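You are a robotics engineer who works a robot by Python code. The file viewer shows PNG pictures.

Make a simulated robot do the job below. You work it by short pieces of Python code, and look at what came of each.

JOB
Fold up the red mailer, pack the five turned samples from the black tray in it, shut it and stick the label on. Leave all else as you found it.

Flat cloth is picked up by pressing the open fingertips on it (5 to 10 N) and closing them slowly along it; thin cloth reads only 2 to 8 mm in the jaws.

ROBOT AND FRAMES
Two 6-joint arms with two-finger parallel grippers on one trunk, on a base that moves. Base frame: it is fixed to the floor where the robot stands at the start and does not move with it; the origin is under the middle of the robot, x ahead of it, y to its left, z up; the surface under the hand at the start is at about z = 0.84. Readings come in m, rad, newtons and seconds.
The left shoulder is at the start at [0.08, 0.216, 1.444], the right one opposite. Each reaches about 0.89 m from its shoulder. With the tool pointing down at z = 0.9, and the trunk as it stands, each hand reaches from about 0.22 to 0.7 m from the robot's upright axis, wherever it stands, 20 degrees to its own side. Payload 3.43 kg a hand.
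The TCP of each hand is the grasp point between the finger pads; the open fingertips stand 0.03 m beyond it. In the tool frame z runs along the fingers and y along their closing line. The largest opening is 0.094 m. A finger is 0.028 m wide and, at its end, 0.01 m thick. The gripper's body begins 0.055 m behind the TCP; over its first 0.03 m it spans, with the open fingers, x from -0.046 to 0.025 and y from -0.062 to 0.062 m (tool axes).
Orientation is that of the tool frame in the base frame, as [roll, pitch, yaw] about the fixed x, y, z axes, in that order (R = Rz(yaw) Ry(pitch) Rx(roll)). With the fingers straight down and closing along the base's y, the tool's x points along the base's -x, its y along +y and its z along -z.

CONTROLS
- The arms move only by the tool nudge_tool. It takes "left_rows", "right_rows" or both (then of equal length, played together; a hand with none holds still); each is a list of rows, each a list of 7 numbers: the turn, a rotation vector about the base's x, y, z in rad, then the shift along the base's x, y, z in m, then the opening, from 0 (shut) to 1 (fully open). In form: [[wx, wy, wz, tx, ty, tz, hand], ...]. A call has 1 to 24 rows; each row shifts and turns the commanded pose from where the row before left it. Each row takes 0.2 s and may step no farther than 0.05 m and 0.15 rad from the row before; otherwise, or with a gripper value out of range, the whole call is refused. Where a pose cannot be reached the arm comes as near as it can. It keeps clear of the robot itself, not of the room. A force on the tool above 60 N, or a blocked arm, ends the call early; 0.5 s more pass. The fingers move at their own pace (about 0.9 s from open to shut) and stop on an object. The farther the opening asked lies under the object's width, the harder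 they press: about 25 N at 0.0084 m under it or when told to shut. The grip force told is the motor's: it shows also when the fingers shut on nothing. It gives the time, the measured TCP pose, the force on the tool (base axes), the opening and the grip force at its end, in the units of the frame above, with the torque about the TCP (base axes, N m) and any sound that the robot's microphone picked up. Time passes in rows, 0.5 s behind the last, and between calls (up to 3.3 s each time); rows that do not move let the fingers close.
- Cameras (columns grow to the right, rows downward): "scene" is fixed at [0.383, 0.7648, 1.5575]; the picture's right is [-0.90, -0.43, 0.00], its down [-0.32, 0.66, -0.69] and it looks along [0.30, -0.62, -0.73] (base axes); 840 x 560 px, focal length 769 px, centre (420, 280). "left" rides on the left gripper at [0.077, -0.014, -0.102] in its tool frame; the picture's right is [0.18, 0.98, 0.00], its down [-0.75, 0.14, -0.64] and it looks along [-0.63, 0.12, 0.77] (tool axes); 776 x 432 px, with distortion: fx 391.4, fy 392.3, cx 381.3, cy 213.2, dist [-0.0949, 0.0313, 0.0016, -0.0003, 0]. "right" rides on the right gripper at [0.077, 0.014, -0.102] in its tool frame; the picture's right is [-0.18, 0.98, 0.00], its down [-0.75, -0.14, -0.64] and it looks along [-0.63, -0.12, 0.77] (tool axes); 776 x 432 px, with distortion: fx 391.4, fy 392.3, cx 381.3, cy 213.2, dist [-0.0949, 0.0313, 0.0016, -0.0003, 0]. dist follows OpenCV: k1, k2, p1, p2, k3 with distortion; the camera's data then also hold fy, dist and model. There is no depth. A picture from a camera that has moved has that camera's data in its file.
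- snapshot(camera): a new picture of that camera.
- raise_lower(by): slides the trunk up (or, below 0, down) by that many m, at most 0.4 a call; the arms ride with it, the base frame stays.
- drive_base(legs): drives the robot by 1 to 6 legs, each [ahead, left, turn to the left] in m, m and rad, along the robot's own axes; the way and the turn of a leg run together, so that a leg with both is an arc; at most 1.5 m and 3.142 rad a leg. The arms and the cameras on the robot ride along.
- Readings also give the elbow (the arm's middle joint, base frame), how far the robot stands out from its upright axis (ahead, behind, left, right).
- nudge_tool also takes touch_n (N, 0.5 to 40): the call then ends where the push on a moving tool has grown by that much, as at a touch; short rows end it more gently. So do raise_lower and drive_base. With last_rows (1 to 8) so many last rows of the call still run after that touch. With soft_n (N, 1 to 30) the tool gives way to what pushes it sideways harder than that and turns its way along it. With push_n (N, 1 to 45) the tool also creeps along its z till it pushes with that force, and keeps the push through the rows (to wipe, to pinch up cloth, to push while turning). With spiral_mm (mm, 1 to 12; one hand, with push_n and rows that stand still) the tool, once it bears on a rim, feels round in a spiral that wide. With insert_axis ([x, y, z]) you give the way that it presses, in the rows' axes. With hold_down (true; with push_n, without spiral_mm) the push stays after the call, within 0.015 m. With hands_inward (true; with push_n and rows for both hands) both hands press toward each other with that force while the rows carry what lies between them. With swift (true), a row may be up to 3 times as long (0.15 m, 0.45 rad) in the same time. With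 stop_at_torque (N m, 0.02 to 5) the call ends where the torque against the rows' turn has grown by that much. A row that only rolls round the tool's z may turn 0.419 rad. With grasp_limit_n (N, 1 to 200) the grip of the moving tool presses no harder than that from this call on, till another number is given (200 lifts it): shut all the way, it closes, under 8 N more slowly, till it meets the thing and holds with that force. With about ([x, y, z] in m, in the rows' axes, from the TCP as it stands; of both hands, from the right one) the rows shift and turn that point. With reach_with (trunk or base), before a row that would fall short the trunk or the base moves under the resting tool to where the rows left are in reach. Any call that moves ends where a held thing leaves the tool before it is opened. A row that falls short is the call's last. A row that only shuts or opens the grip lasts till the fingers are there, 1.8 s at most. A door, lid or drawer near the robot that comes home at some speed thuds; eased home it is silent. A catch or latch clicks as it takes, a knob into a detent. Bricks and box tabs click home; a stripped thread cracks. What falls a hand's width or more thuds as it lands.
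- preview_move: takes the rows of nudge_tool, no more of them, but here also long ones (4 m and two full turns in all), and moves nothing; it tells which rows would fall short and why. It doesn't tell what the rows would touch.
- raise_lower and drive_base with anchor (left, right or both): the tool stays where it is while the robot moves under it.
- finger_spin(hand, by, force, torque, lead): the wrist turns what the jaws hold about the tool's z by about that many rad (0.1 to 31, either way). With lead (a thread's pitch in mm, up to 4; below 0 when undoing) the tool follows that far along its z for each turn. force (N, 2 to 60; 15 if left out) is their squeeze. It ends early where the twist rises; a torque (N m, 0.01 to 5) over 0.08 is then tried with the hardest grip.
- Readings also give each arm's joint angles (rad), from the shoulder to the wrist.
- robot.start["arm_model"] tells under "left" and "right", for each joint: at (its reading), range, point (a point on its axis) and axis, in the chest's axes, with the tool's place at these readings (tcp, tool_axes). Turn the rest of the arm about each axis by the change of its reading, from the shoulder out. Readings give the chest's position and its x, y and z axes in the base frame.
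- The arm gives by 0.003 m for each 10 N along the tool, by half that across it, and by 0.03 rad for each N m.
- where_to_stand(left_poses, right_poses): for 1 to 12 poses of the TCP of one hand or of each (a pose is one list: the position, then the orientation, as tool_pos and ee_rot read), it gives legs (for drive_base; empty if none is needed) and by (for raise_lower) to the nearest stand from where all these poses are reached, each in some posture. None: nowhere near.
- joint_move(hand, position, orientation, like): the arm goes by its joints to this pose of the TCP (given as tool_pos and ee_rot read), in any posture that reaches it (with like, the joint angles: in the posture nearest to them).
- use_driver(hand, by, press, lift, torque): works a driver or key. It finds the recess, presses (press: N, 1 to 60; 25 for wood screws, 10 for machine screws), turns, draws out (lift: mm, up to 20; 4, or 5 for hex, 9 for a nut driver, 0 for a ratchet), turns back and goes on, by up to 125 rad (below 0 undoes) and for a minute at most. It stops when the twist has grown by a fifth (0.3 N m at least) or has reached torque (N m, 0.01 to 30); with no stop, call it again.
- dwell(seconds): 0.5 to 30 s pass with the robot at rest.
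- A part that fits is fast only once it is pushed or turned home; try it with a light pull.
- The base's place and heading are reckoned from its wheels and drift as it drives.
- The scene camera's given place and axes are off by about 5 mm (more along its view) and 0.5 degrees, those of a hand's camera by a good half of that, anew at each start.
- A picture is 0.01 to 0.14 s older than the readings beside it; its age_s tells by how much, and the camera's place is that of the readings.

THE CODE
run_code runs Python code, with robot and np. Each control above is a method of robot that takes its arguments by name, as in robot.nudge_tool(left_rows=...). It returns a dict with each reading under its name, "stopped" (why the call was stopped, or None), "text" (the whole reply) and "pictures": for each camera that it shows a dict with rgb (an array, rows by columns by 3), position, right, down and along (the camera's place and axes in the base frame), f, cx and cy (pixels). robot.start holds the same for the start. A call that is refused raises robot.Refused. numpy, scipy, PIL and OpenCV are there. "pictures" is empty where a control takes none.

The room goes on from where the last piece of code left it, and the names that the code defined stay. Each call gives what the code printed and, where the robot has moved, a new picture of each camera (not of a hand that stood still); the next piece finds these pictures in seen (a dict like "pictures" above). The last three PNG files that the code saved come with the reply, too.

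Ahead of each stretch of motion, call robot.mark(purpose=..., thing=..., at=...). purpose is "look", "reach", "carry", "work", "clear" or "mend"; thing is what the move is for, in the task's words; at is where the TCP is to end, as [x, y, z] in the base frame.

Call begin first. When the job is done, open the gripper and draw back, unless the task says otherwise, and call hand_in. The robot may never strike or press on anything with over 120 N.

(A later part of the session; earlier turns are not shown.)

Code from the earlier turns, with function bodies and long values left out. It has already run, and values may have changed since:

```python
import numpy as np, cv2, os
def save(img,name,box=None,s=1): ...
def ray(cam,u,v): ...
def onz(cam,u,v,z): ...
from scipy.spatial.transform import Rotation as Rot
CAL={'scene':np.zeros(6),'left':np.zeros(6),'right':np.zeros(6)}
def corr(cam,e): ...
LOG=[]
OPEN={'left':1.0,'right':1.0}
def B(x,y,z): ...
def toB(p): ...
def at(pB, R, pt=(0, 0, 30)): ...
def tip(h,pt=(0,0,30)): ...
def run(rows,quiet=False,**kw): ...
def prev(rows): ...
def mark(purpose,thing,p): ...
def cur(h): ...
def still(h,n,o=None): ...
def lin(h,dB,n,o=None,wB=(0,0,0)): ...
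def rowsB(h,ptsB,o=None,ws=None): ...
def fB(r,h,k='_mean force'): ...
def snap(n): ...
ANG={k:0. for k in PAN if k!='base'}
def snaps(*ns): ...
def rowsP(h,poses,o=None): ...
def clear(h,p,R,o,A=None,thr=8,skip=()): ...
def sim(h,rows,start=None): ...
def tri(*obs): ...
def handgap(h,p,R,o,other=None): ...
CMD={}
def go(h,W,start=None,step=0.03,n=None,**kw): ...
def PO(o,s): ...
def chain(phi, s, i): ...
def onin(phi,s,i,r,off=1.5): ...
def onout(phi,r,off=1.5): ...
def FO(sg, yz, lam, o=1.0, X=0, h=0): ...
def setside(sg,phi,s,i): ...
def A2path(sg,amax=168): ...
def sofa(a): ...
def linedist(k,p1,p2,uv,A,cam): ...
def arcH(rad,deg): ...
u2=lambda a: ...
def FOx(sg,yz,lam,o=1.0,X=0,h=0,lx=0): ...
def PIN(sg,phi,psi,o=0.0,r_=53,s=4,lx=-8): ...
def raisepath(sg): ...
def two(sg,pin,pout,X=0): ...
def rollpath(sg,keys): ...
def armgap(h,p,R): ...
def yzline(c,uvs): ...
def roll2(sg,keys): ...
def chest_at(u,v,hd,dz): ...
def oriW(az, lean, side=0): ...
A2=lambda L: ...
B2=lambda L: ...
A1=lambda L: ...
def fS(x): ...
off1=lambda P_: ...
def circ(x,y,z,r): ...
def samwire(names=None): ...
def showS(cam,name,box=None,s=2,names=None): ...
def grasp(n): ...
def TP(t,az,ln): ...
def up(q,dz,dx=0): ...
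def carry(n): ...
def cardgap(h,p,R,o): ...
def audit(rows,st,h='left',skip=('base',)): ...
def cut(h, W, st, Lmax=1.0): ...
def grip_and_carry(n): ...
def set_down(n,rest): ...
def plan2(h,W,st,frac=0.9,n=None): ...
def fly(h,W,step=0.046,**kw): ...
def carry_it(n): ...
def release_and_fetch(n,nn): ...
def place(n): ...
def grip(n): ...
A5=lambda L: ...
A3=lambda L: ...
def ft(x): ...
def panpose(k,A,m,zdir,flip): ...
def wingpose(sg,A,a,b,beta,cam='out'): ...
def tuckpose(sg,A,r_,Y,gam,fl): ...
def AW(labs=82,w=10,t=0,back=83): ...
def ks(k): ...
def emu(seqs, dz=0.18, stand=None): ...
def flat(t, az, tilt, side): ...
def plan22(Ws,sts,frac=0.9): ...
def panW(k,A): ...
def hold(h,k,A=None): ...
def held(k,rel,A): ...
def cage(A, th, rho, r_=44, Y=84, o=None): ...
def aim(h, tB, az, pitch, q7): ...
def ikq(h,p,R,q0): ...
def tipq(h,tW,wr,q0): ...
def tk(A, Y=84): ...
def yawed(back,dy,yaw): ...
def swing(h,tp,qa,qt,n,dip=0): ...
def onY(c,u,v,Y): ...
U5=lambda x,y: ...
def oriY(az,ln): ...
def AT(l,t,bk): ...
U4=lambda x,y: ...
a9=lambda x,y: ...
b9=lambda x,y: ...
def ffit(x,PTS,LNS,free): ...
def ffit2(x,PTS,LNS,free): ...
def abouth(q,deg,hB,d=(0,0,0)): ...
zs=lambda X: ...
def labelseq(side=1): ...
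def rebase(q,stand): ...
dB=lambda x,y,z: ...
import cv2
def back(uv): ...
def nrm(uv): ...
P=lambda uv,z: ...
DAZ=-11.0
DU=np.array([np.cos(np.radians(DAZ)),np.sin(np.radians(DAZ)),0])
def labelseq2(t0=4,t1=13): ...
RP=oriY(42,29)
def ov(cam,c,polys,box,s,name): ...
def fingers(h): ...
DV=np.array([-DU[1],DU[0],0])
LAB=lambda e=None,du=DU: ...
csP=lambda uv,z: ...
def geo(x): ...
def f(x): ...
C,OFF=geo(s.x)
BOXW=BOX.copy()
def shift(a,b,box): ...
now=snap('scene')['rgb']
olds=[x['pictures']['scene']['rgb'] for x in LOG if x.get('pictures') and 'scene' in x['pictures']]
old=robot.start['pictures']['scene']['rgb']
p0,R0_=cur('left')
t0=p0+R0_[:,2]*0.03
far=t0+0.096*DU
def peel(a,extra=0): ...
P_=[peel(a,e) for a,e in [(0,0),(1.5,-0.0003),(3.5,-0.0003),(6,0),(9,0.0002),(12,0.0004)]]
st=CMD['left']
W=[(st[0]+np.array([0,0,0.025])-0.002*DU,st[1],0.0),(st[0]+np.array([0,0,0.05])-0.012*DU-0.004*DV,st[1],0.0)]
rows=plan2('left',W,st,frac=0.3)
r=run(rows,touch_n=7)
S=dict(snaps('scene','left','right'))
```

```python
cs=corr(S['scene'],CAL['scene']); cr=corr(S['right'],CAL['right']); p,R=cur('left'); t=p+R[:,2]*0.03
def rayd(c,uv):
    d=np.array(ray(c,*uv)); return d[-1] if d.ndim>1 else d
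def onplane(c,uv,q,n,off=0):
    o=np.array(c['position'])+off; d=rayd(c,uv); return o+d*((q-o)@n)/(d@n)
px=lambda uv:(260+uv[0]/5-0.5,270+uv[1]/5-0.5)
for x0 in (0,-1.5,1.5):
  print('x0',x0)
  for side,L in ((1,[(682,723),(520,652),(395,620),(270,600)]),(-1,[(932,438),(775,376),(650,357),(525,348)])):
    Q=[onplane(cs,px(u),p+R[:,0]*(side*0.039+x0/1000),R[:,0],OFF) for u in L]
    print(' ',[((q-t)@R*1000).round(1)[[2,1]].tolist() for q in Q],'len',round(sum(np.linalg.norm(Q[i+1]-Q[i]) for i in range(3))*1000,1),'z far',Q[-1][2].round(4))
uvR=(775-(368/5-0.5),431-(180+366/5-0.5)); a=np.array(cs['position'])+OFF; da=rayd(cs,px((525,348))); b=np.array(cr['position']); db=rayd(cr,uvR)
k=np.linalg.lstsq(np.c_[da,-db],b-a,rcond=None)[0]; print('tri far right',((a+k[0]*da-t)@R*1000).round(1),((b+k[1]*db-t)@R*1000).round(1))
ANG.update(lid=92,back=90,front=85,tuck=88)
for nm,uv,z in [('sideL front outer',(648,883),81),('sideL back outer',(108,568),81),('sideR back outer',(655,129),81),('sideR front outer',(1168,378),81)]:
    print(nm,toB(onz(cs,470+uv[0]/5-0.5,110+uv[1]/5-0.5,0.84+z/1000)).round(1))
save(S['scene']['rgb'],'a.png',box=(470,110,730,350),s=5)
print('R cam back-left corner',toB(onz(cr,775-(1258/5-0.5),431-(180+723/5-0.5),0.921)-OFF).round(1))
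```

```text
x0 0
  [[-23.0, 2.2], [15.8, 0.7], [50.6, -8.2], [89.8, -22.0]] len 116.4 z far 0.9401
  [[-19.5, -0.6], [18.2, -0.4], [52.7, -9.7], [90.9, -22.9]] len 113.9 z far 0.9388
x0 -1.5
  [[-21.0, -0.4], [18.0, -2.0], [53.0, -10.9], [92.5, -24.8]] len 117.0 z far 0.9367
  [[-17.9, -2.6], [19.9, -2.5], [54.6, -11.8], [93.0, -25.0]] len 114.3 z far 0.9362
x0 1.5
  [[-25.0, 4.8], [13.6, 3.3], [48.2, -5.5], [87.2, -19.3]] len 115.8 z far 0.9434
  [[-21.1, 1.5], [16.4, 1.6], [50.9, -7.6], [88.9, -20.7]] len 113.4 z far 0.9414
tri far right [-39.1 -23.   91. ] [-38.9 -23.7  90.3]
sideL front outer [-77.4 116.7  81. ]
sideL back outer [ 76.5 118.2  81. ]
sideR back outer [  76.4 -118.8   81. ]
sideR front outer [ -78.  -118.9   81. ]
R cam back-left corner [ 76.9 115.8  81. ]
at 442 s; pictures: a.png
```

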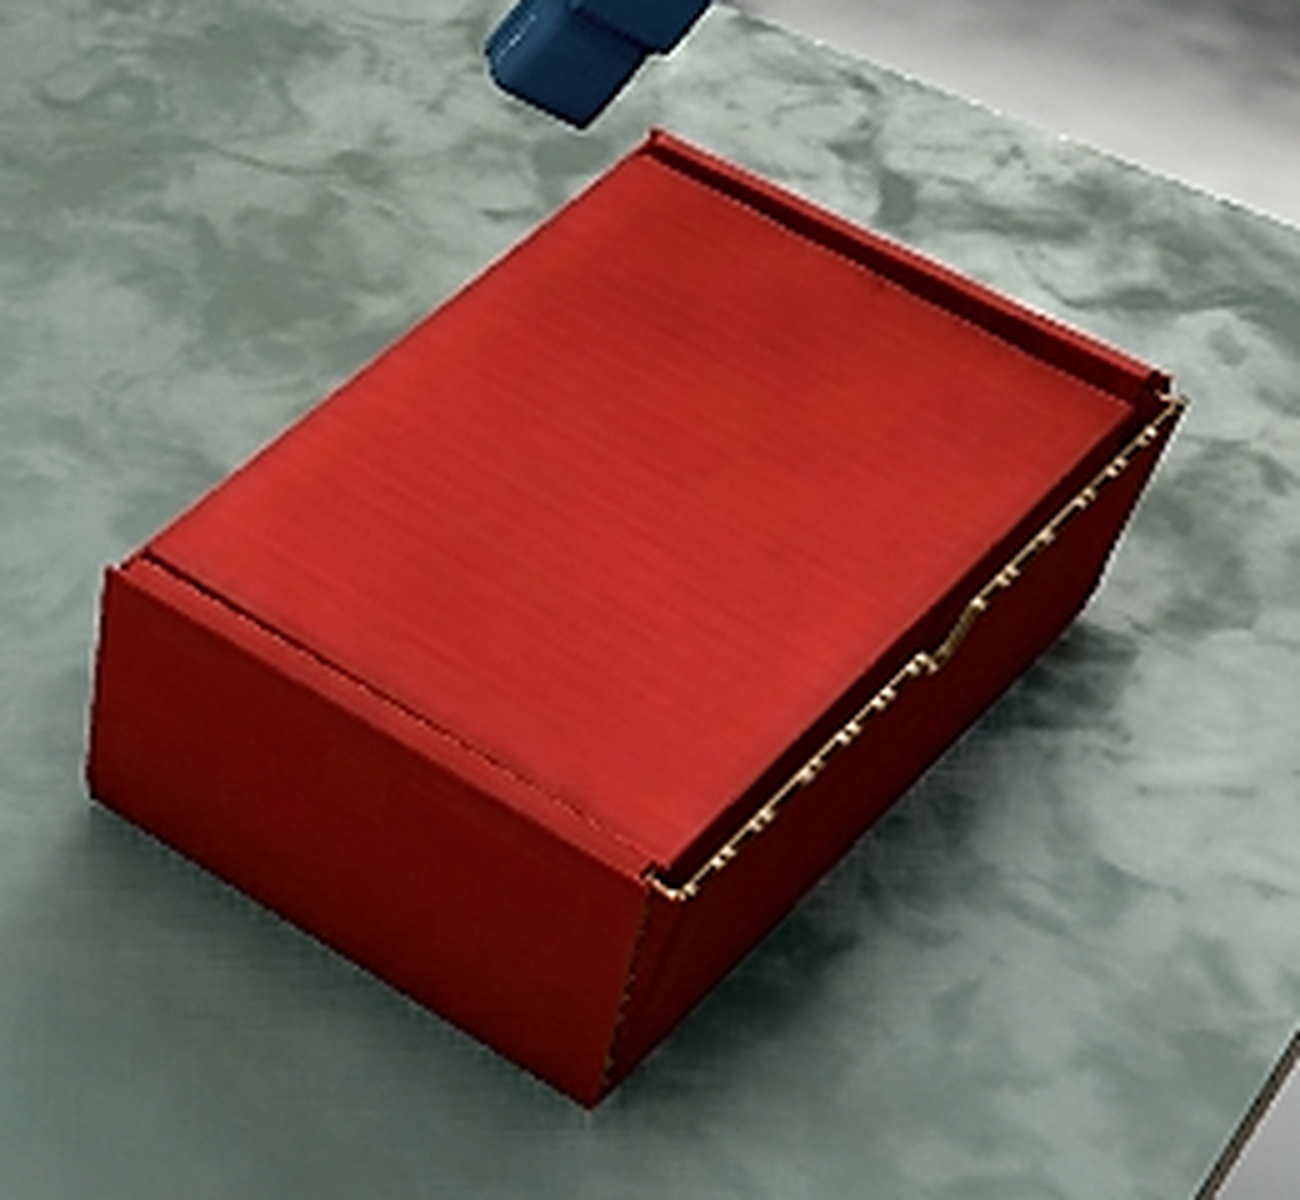

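```python
BOX=BOXW.copy(); BOX[:3]+=OFF; BYAW=np.degrees(BOX[3])
st=CMD['left']; print(toB(st[0]+st[1][:,2]*0.03))
LY=-20.0
W=[(*flat(B(-32,300,157),DAZ-1.2,15,1),0.0),(*flat(B(-30,130,157),BYAW+1.5,15,1),0.0),(*flat(B(-26,10,147),BYAW,15,1),0.0),(*flat(B(-24.8,LY,136),BYAW,15,1),0.0)]
rows=plan2('left',W,st,frac=0.62); audit(rows,st); prev(rows)
```

```text
[-35.329  387.2675 146.6179]
15 rows; step 0.031 turn 0.009 D 0.416..0.475 q6 0.94 q7 1.94 disp 62 card 239 arm 201 hand 61.5 {}
preview: every row is in reach
at 442 s; pictures: scene
```

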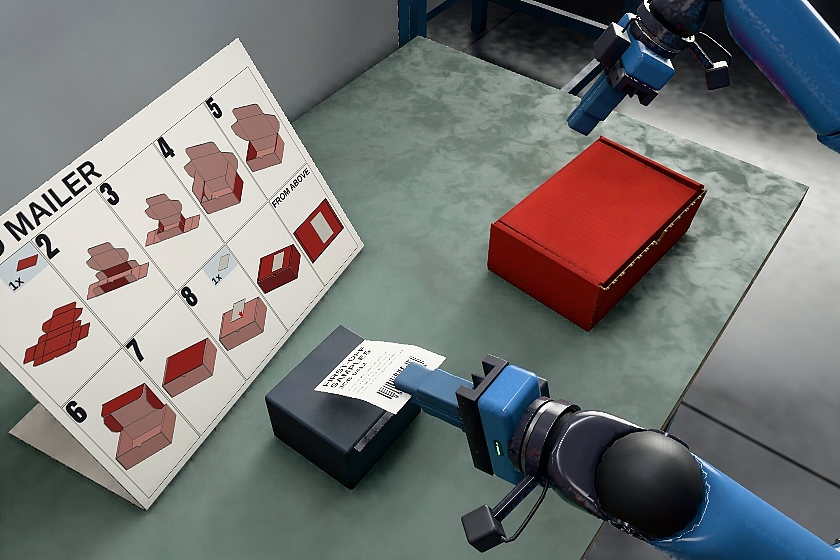

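```python
mark('carry','label',W[-1][0]); r=run(rows); CMD['left']=W[-1][:2] if not r['stopped'] else None
S=dict(snaps('scene','left','right'))
def corrO(cam):
    c=corr(cam,CAL['scene']); c=dict(c); c['position']=np.array(c['position'])+OFF; return c
cs=corrO(S['scene']); cl=corr(S['left'],CAL['left']); cr=corr(S['right'],CAL['right'])
lidz=lambda x:81-(74-x)*0.032
TG=[B(x,LY+y,lidz(x)) for x,y in [(56.5,38.5),(56.5,-38.5),(-59,-38.5),(-59,38.5),(56.5,38.5)]]
def labelmodel():
    p,R=cur('left'); t=p+R[:,2]*0.03; e=[(-21,0),(17.2,0),(53,-9.2),(90.5,-23)]
    return [t+R@np.array([s_*38.4,y,z])/1000 for s_,L in ((1,e),(-1,e[::-1]),(1,e[:1])) for z,y in L]
ov(S['scene'],cs,[(TG,'cyan'),(labelmodel(),'lime')],(470,70,770,350),5,'a.png'); ov(S['right'],cr,[(TG,'cyan'),(labelmodel(),'lime')],(200,0,700,250),3,'b.png')
print([toB(q).round(1) for q in labelmodel()[:8]])
```

```text
stopped: None | clock 445.2
left tipB [-23.8 -22.  132.6] zB [ 0.964 -0.004 -0.265] yB [ 0.265 -0.003  0.964] F_B [ 0.4  1.1 -0.6] T_B [ 0.02 -0.03 -0.01] open 0.0002 grip 25.2
right tipB [ 62.5 -20.6 155.7] zB [ 0.359  0.329 -0.873] yB [-0.672  0.74   0.002] F_B [-0.  -0.3 -1. ] T_B [0.02 0.01 0.02] open 0.0 grip 20.2
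  > left joints allow a turn about the tool's z of: [1.92, -4.014]
[array([-43.9,  16.5, 138.3]), array([ -7. ,  16.4, 128.2]), array([ 25. ,  16.2, 109.8]), array([57.5, 16.1, 86.6]), array([ 57.2, -60.7,  86.4]), array([ 24.7, -60.6, 109.6]), array([ -7.4, -60.4, 128. ]), array([-44.2, -60.3, 138.1])]
at 445 s; pictures: scene, left, a.png, b.png
```

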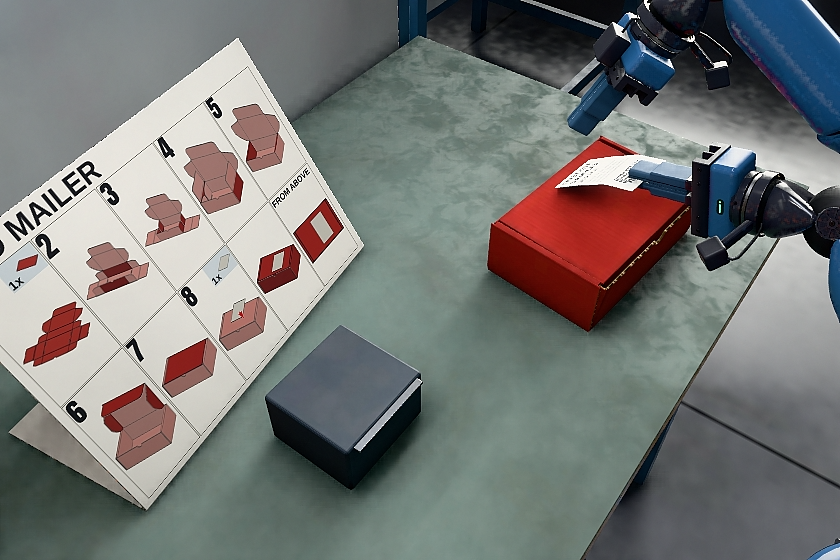

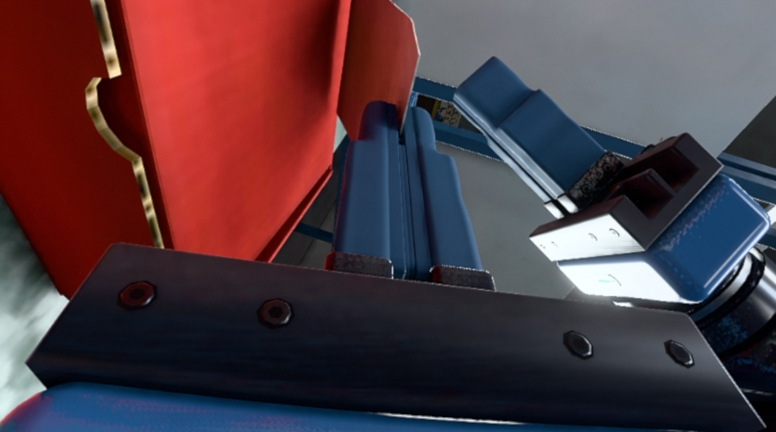

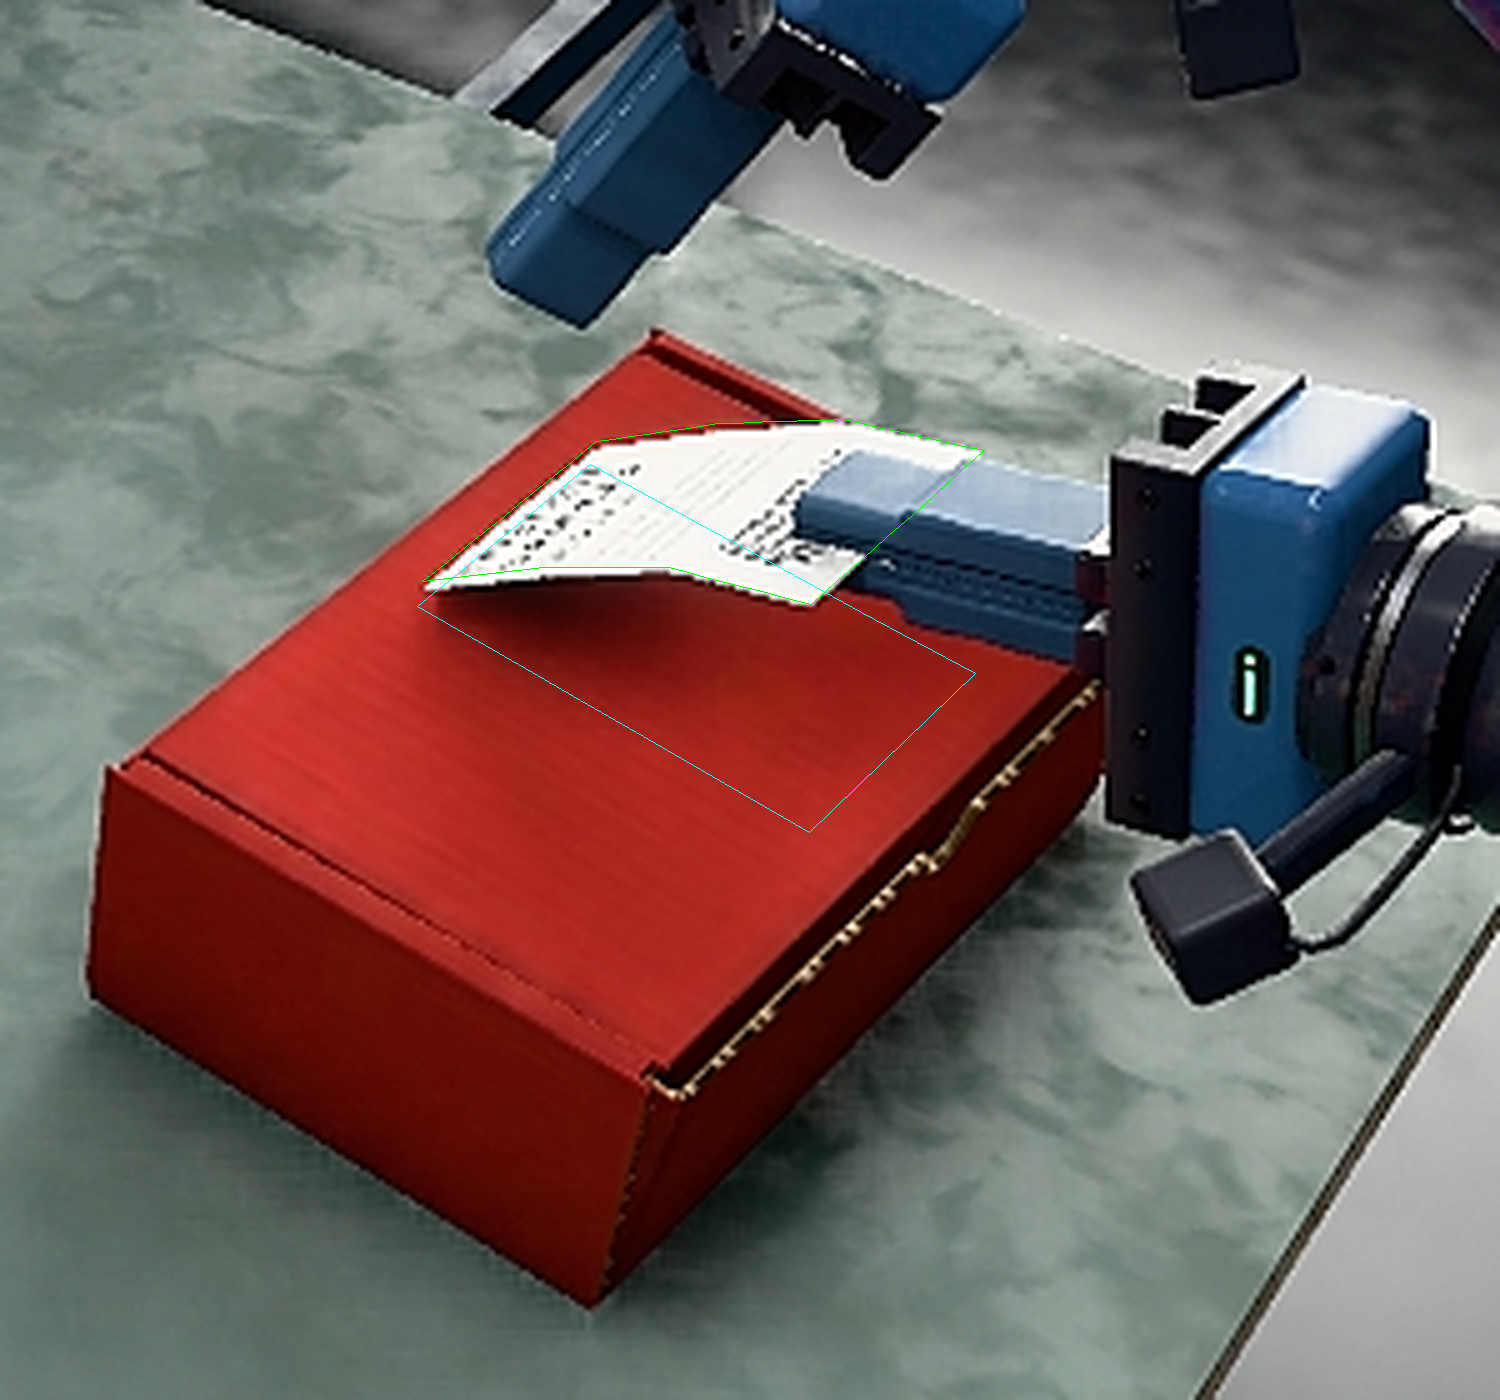

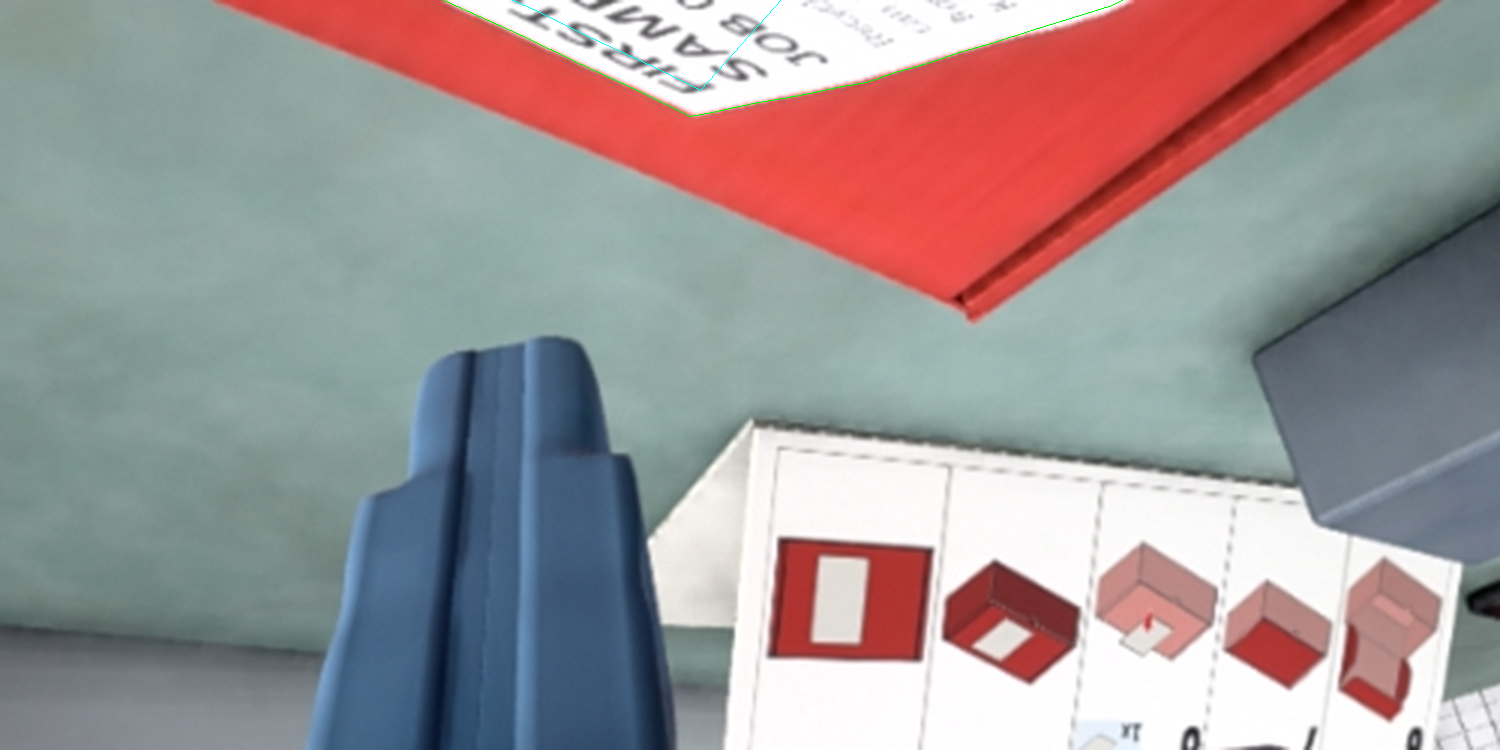

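```python
t0=tip('left'); pts=[t0,(-24.5,-20.8,128.5),(-26.0,-20.8,123.5),(-28.1,-20.8,118.5),(-31.2,-20.8,111.5),(-33.7,-20.8,104),(-35.0,-20.8,97.5),(-35.6,-20.8,93),(-35.8,-20.8,91)]
rows=rowsB('left',pts,o=0.0); stR=cur('right'); PR=at((38,-20,90),RP,(14,0,30))
rows.update(plan2('right',[(*at((47,-24,125),RP,(14,0,30)),0.0),(*PR,0.0)],stR,n=8))
SL=sim('left',rows); SR=sim('right',rows); print([handgap('left',*l,other=q) for l,q in zip(SL,SR)])
print(clear('left',*SL[-1],thr=15)); prev(rows)
```

```text
[51.5, 49.0, 45.0, 43.2, 41.5, 38.6, 36.2, 35.0]
{'finger+1/lid': 13.9, 'finger-1/front': 7.4, 'finger-1/lid': 4.3, 'finger-1/tuck': 9.6}
preview: every row is in reach
at 445 s; pictures: scene
```

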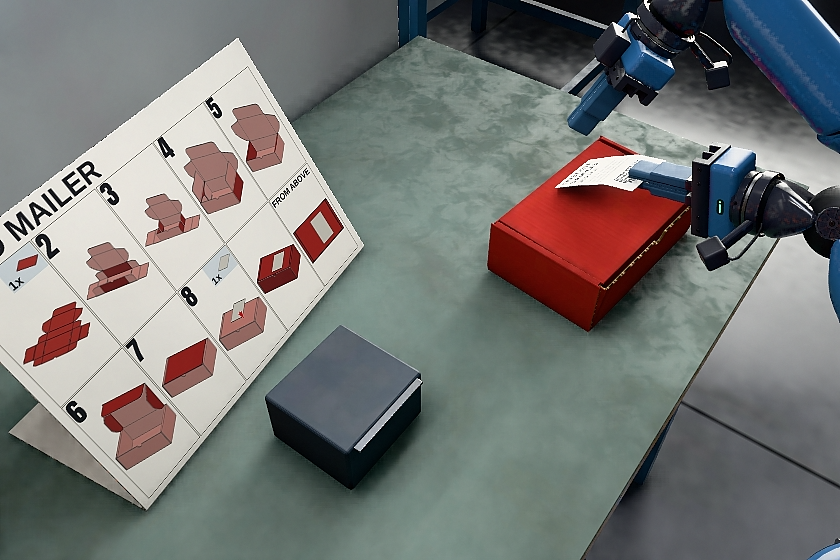

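```python
mark('carry','label',SL[-1][0]); r=run(rows); CMD['left']=SL[-1][:2]; CMD['right']=PR
def look():
    global S,cs,cl,cr
    S=dict(snaps('scene','left','right')); cs=corrO(S['scene']); cl=corr(S['left'],CAL['left']); cr=corr(S['right'],CAL['right'])
    ov(S['scene'],cs,[(TG,'cyan')],(470,90,770,350),5,'a.png')
look(); print(tip('right',(14,0,30)).round(1))
```

```text
stopped: None | clock 447.1
left tipB [-35.2 -19.5  90.7] zB [ 0.964 -0.006 -0.265] yB [ 0.265 -0.005  0.964] F_B [-0.8 -0.1  0.7] T_B [-0.01  0.01  0.02] open 0.0002 grip 24.6
right tipB [ 45.4 -10.9  95.2] zB [ 0.36   0.328 -0.874] yB [-0.673  0.74   0.001] F_B [-0.5 -0.6 -0.2] T_B [ 0.01  0.02 -0.03] open 0.0 grip 19.8
  > left joints allow a turn about the tool's z of: [1.92, -3.491]
  > right joints allow a turn about the tool's z of: [3.316, -2.618]
[ 36.4 -19.2  88.4]
at 447 s; pictures: scene, right, left, a.png
```

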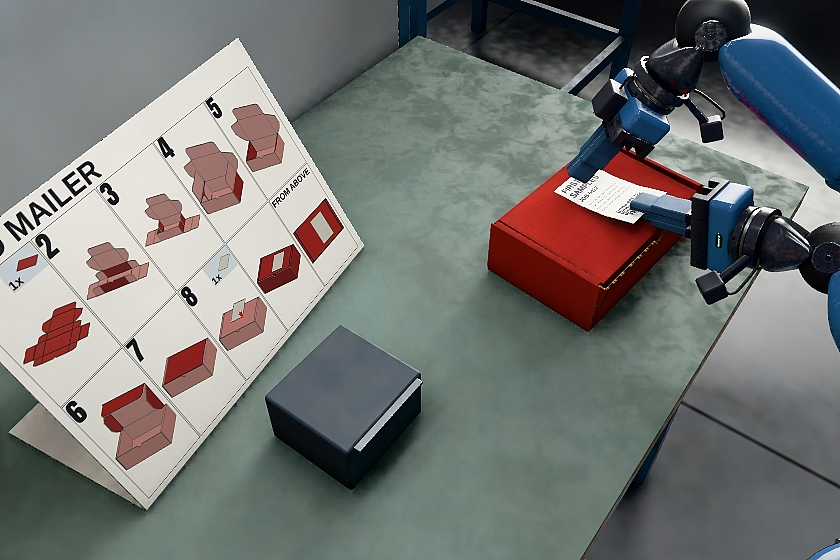

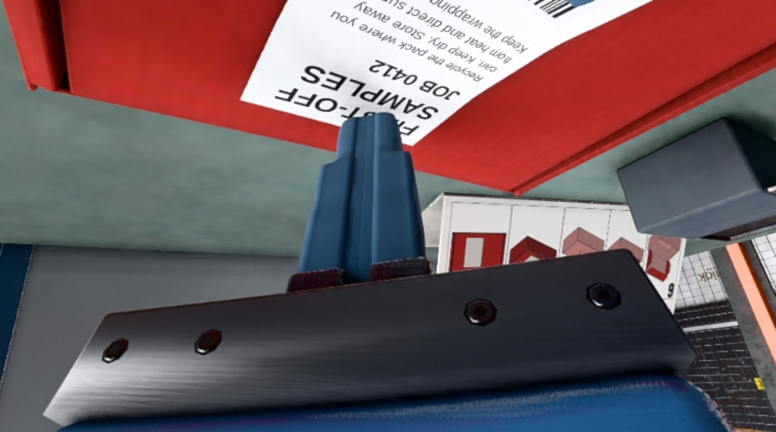

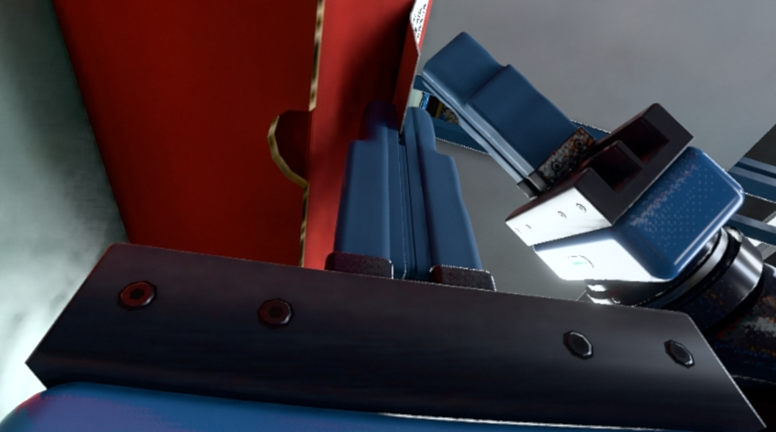

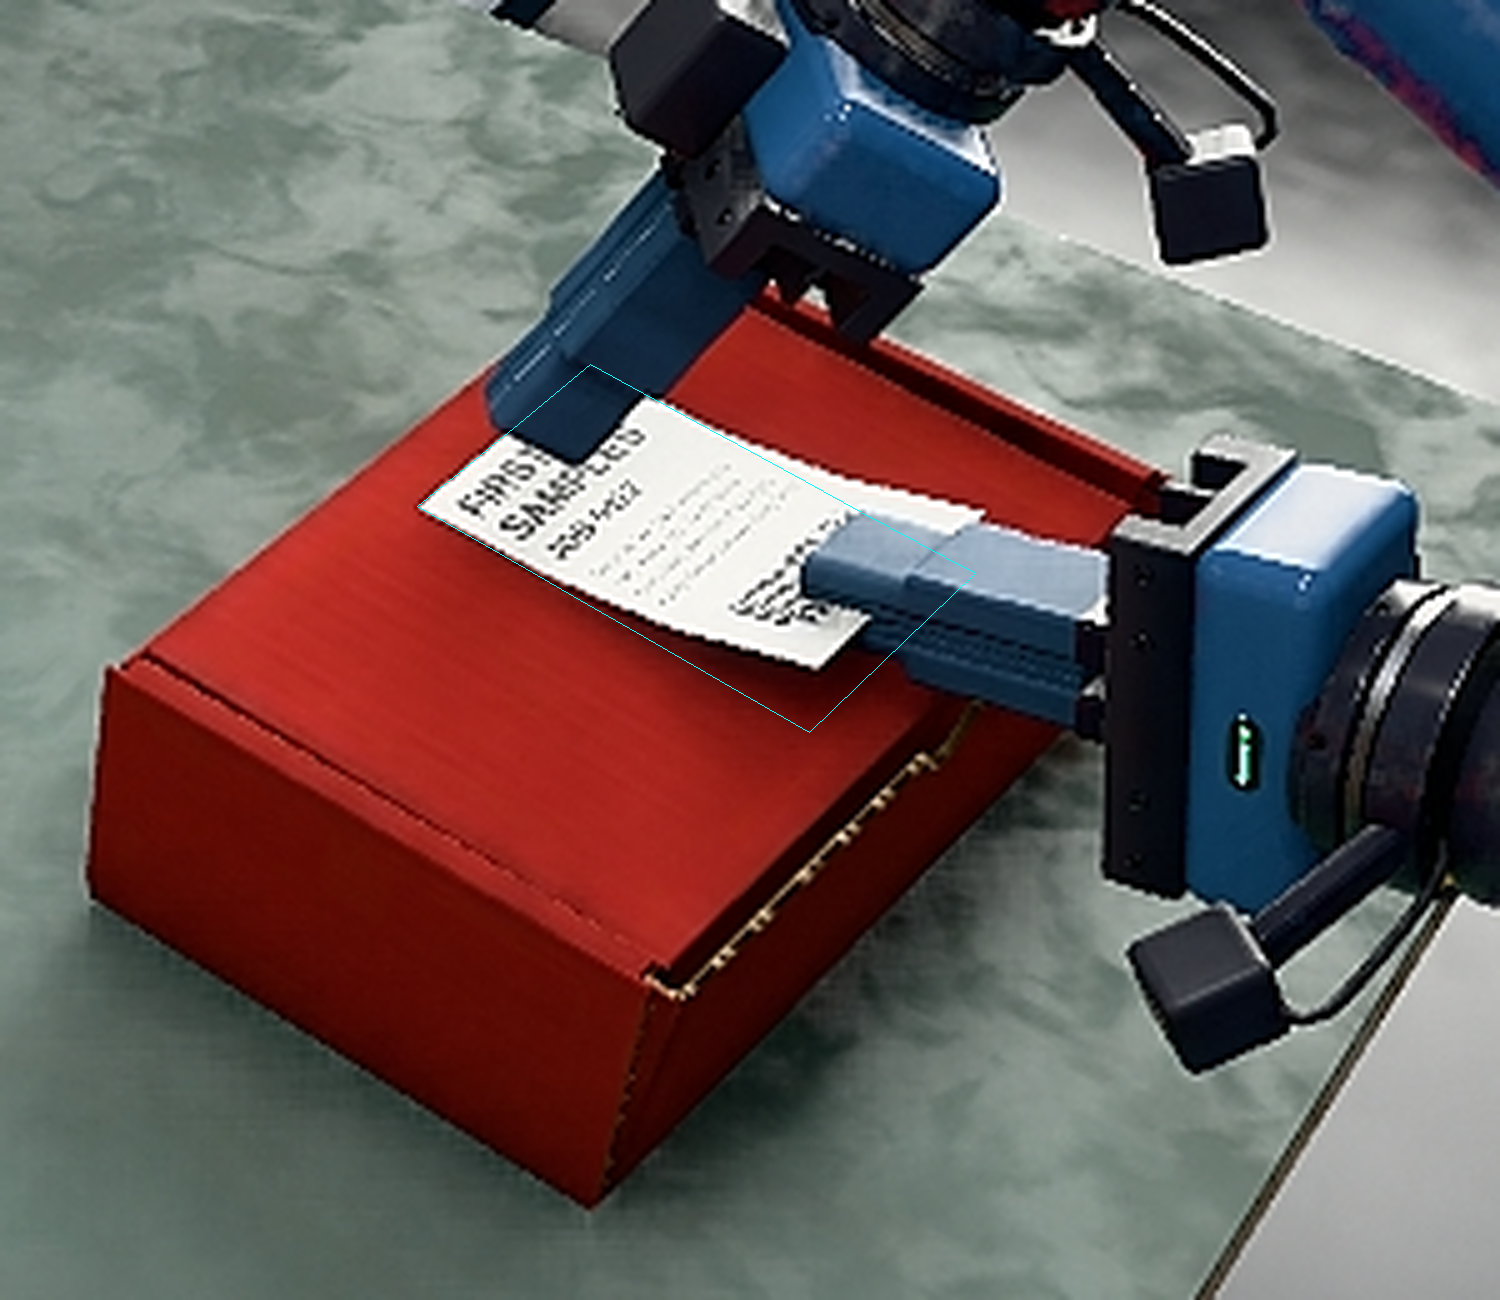

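```python
c0=tip('right',(14,0,30)); pts=[c0,(37.2,-19.6,83.5),(37.5,-19.8,80.5),(37.5,-19.8,78.5),(37.5,-19.8,77.2)]
rows=rowsB('right',pts,o=0.0); rows['right_rows']+=still('right',3,0)['right_rows']
mark('work','label',sim('right',rows)[-1][0]); r=run(rows); look(); print(tip('right',(14,0,30)).round(1),fB(r,'right'),fB(r,'left'))
```

```text
stopped: None | clock 448.6
left tipB [-35.2 -19.4  90.2] zB [ 0.964 -0.006 -0.266] yB [ 0.266 -0.005  0.964] F_B [ 0.5  0.2 -0.6] T_B [-0.03 -0.04 -0.01] open 0.0002 grip 25.5
right tipB [ 48.4 -11.2  87.4] zB [ 0.361  0.329 -0.873] yB [-0.672  0.74   0.001] F_B [-1.1  0.1  2.6] T_B [0.02 0.02 0.02] open 0.0 grip 19.9
  > left_mean force: [-0.14, -0.38, -0.01]
  > right_mean force: [-0.47, 0.4, 2.85]
  > right joints allow a turn about the tool's z of: [3.316, -2.618]
[ 39.4 -19.4  80.5] [-0.56  0.25  2.85] [-0.03 -0.4  -0.01]
at 449 s; pictures: scene, right, a.png
```

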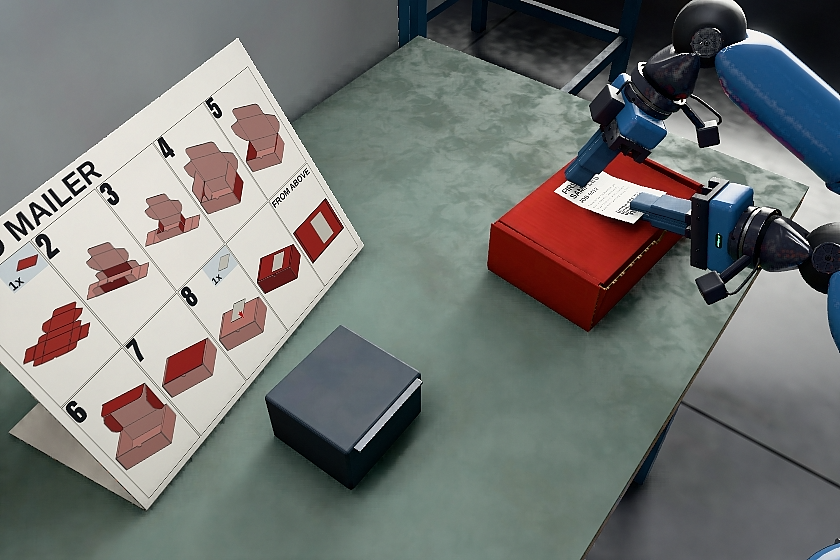

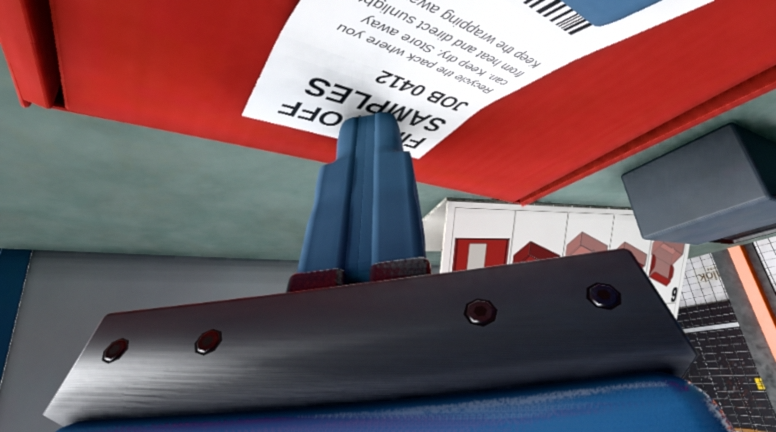

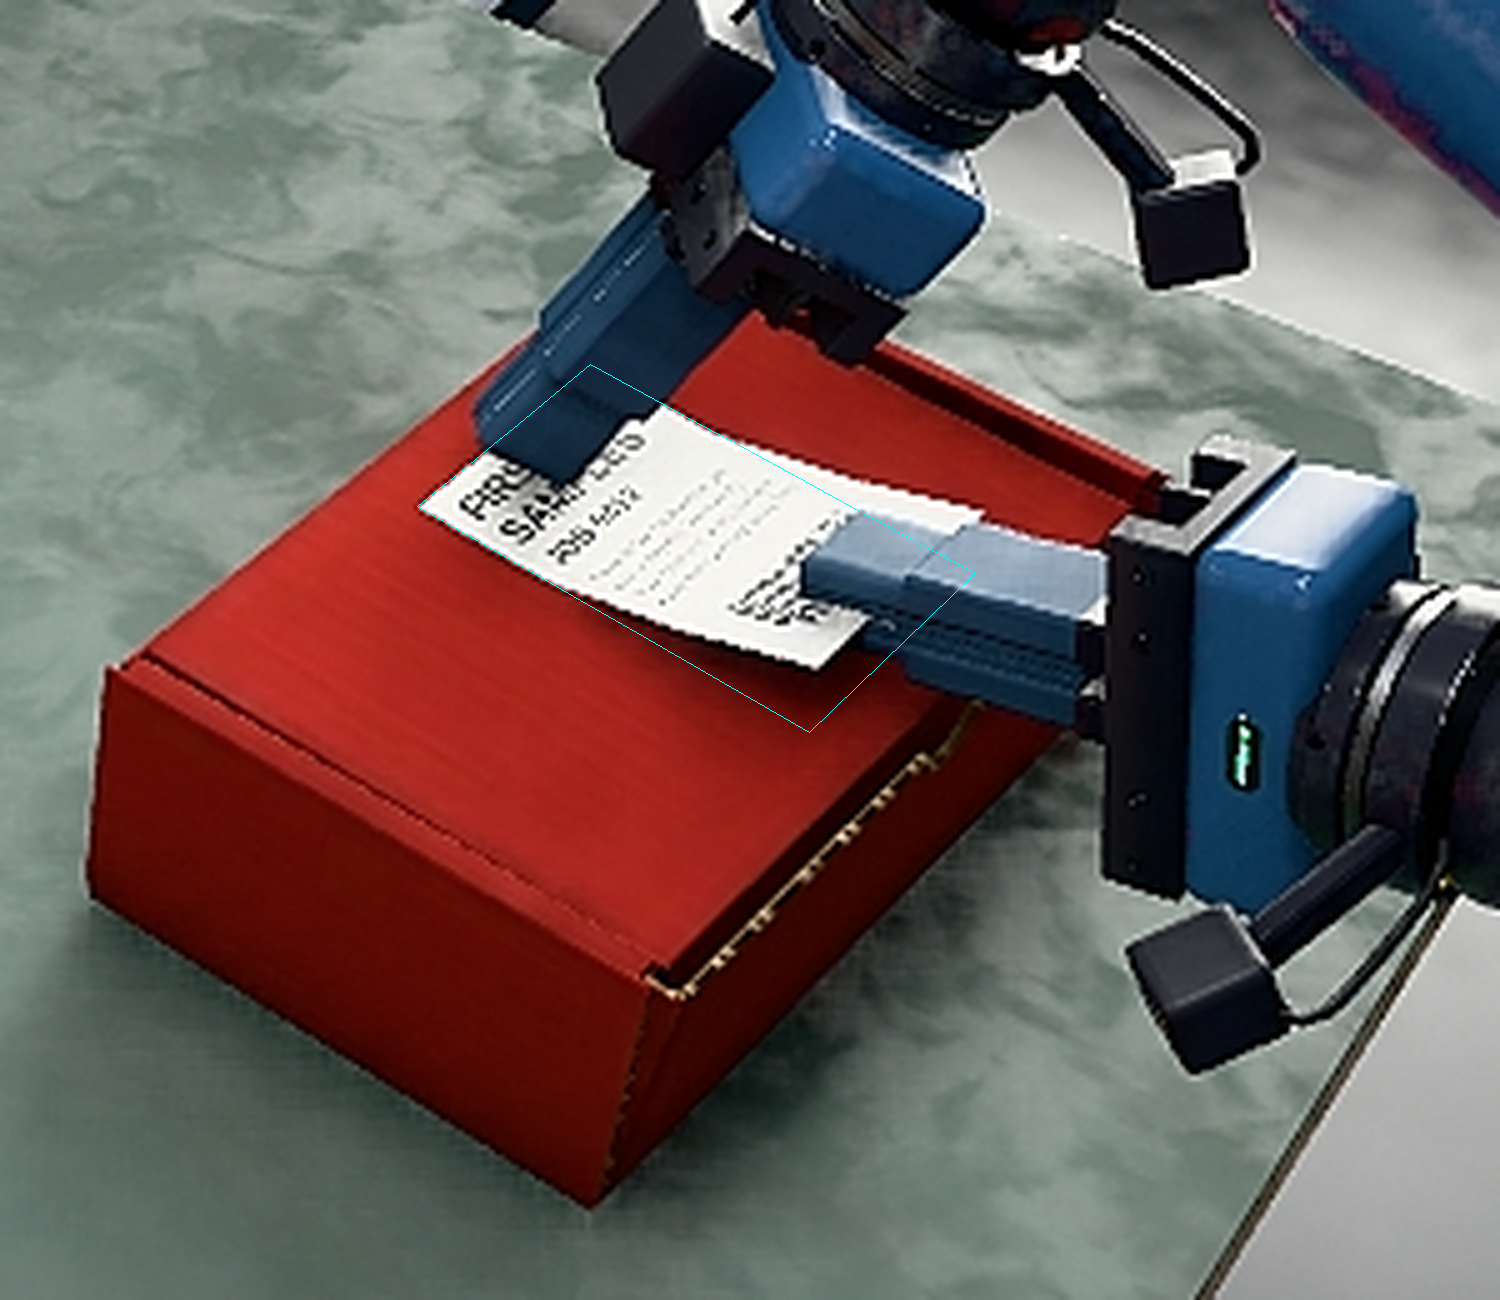

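```python
t0=tip('left'); stL=cur('left')
pts=[t0,t0,t0,t0+[0,0,0.5],t0+[0,0,2],t0+[0,0,3],t0+[-4,0,4],t0+[-12,0,5],t0+[-23,0,6],t0+[-36,0,9]]
os_=[0,0,0,0.07,0.07,0.07,0.07,0.07,0.07,0.08]
rows=rowsB('left',pts,o=os_); e=sim('left',rows)[-1]
W=[(*flat(B(-92,-8,112),BYAW,16,1),0.15),(*flat(B(-108,40,128),BYAW,17,1),0.4),(*flat(B(-112,120,140),BYAW,18,1),0.9)]
OPEN['left']=0.08
tail=plan2('left',W,e[:2],frac=0.6)['left_rows']; rows['left_rows']+=tail; n=len(rows['left_rows'])
rows['right_rows']=lin('right',(-0.5,0,-2.6),2,0.0)['right_rows']+still('right',n-2,0.0)['right_rows']
print([round(w[6],2) for w in rows['left_rows']]); audit({'left_rows':rows['left_rows']},stL); prev(rows); OPEN['left']=0.0
```

```text
[0.0, 0.0, 0.07, 0.07, 0.07, 0.07, 0.07, 0.07, 0.08, 0.11, 0.22, 0.34, 0.49, 0.66, 0.82, 0.9]
16 rows; step 0.027 turn 0.011 D 0.356..0.487 q6 1.02 q7 1.39 disp 217 card 345 arm 336 hand 33.8 {'finger+1/lid': 13.1, 'finger-1/front': 4.0, 'finger-1/lid': 0.9, 'finger-1/tuck': 6.2}
preview: every row is in reach
at 449 s; pictures: scene
```

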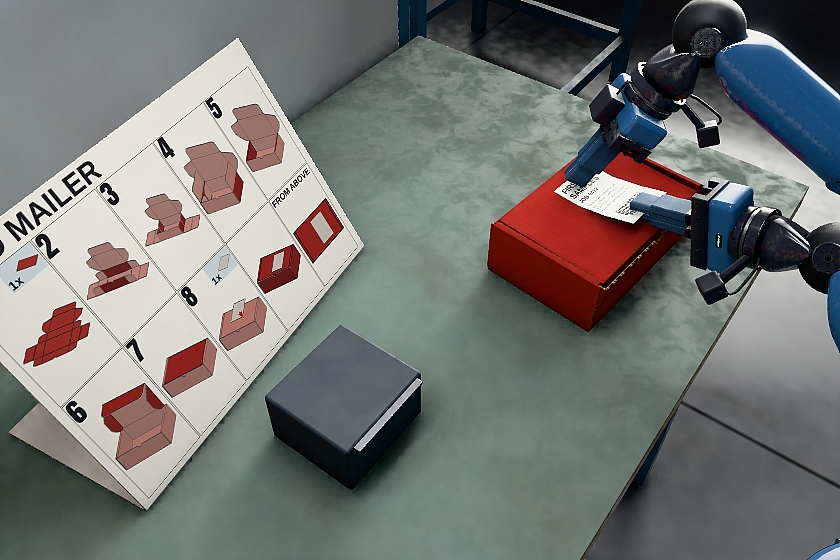

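```python
mark('clear','label',W[-1][0]); r=run(rows); CMD['left']=W[-1][:2]; look(); print(tip('right',(14,0,30)).round(1),fB(r,'right'))
```

```text
stopped: None | clock 453.2
left tipB [-112.5  118.8  142.3] zB [ 0.952  0.003 -0.305] yB [0.305 0.002 0.952] F_B [-0.1 -0.3  0.5] T_B [ 0.    0.02 -0.01] open 0.0841 grip 0.0
right tipB [ 47.5 -11.1  87.7] zB [ 0.364  0.329 -0.872] yB [-0.672  0.74  -0.001] F_B [-0.3  0.5  7.3] T_B [ 0.   -0.04 -0.05] open 0.0 grip 20.1
  > left joints allow a turn about the tool's z of: [1.571, -4.363]
  > right joints allow a turn about the tool's z of: [3.316, -2.618]
[ 38.4 -19.3  80.8] [-0.27  0.55  7.3 ]
at 453 s; pictures: scene, left, a.png
```

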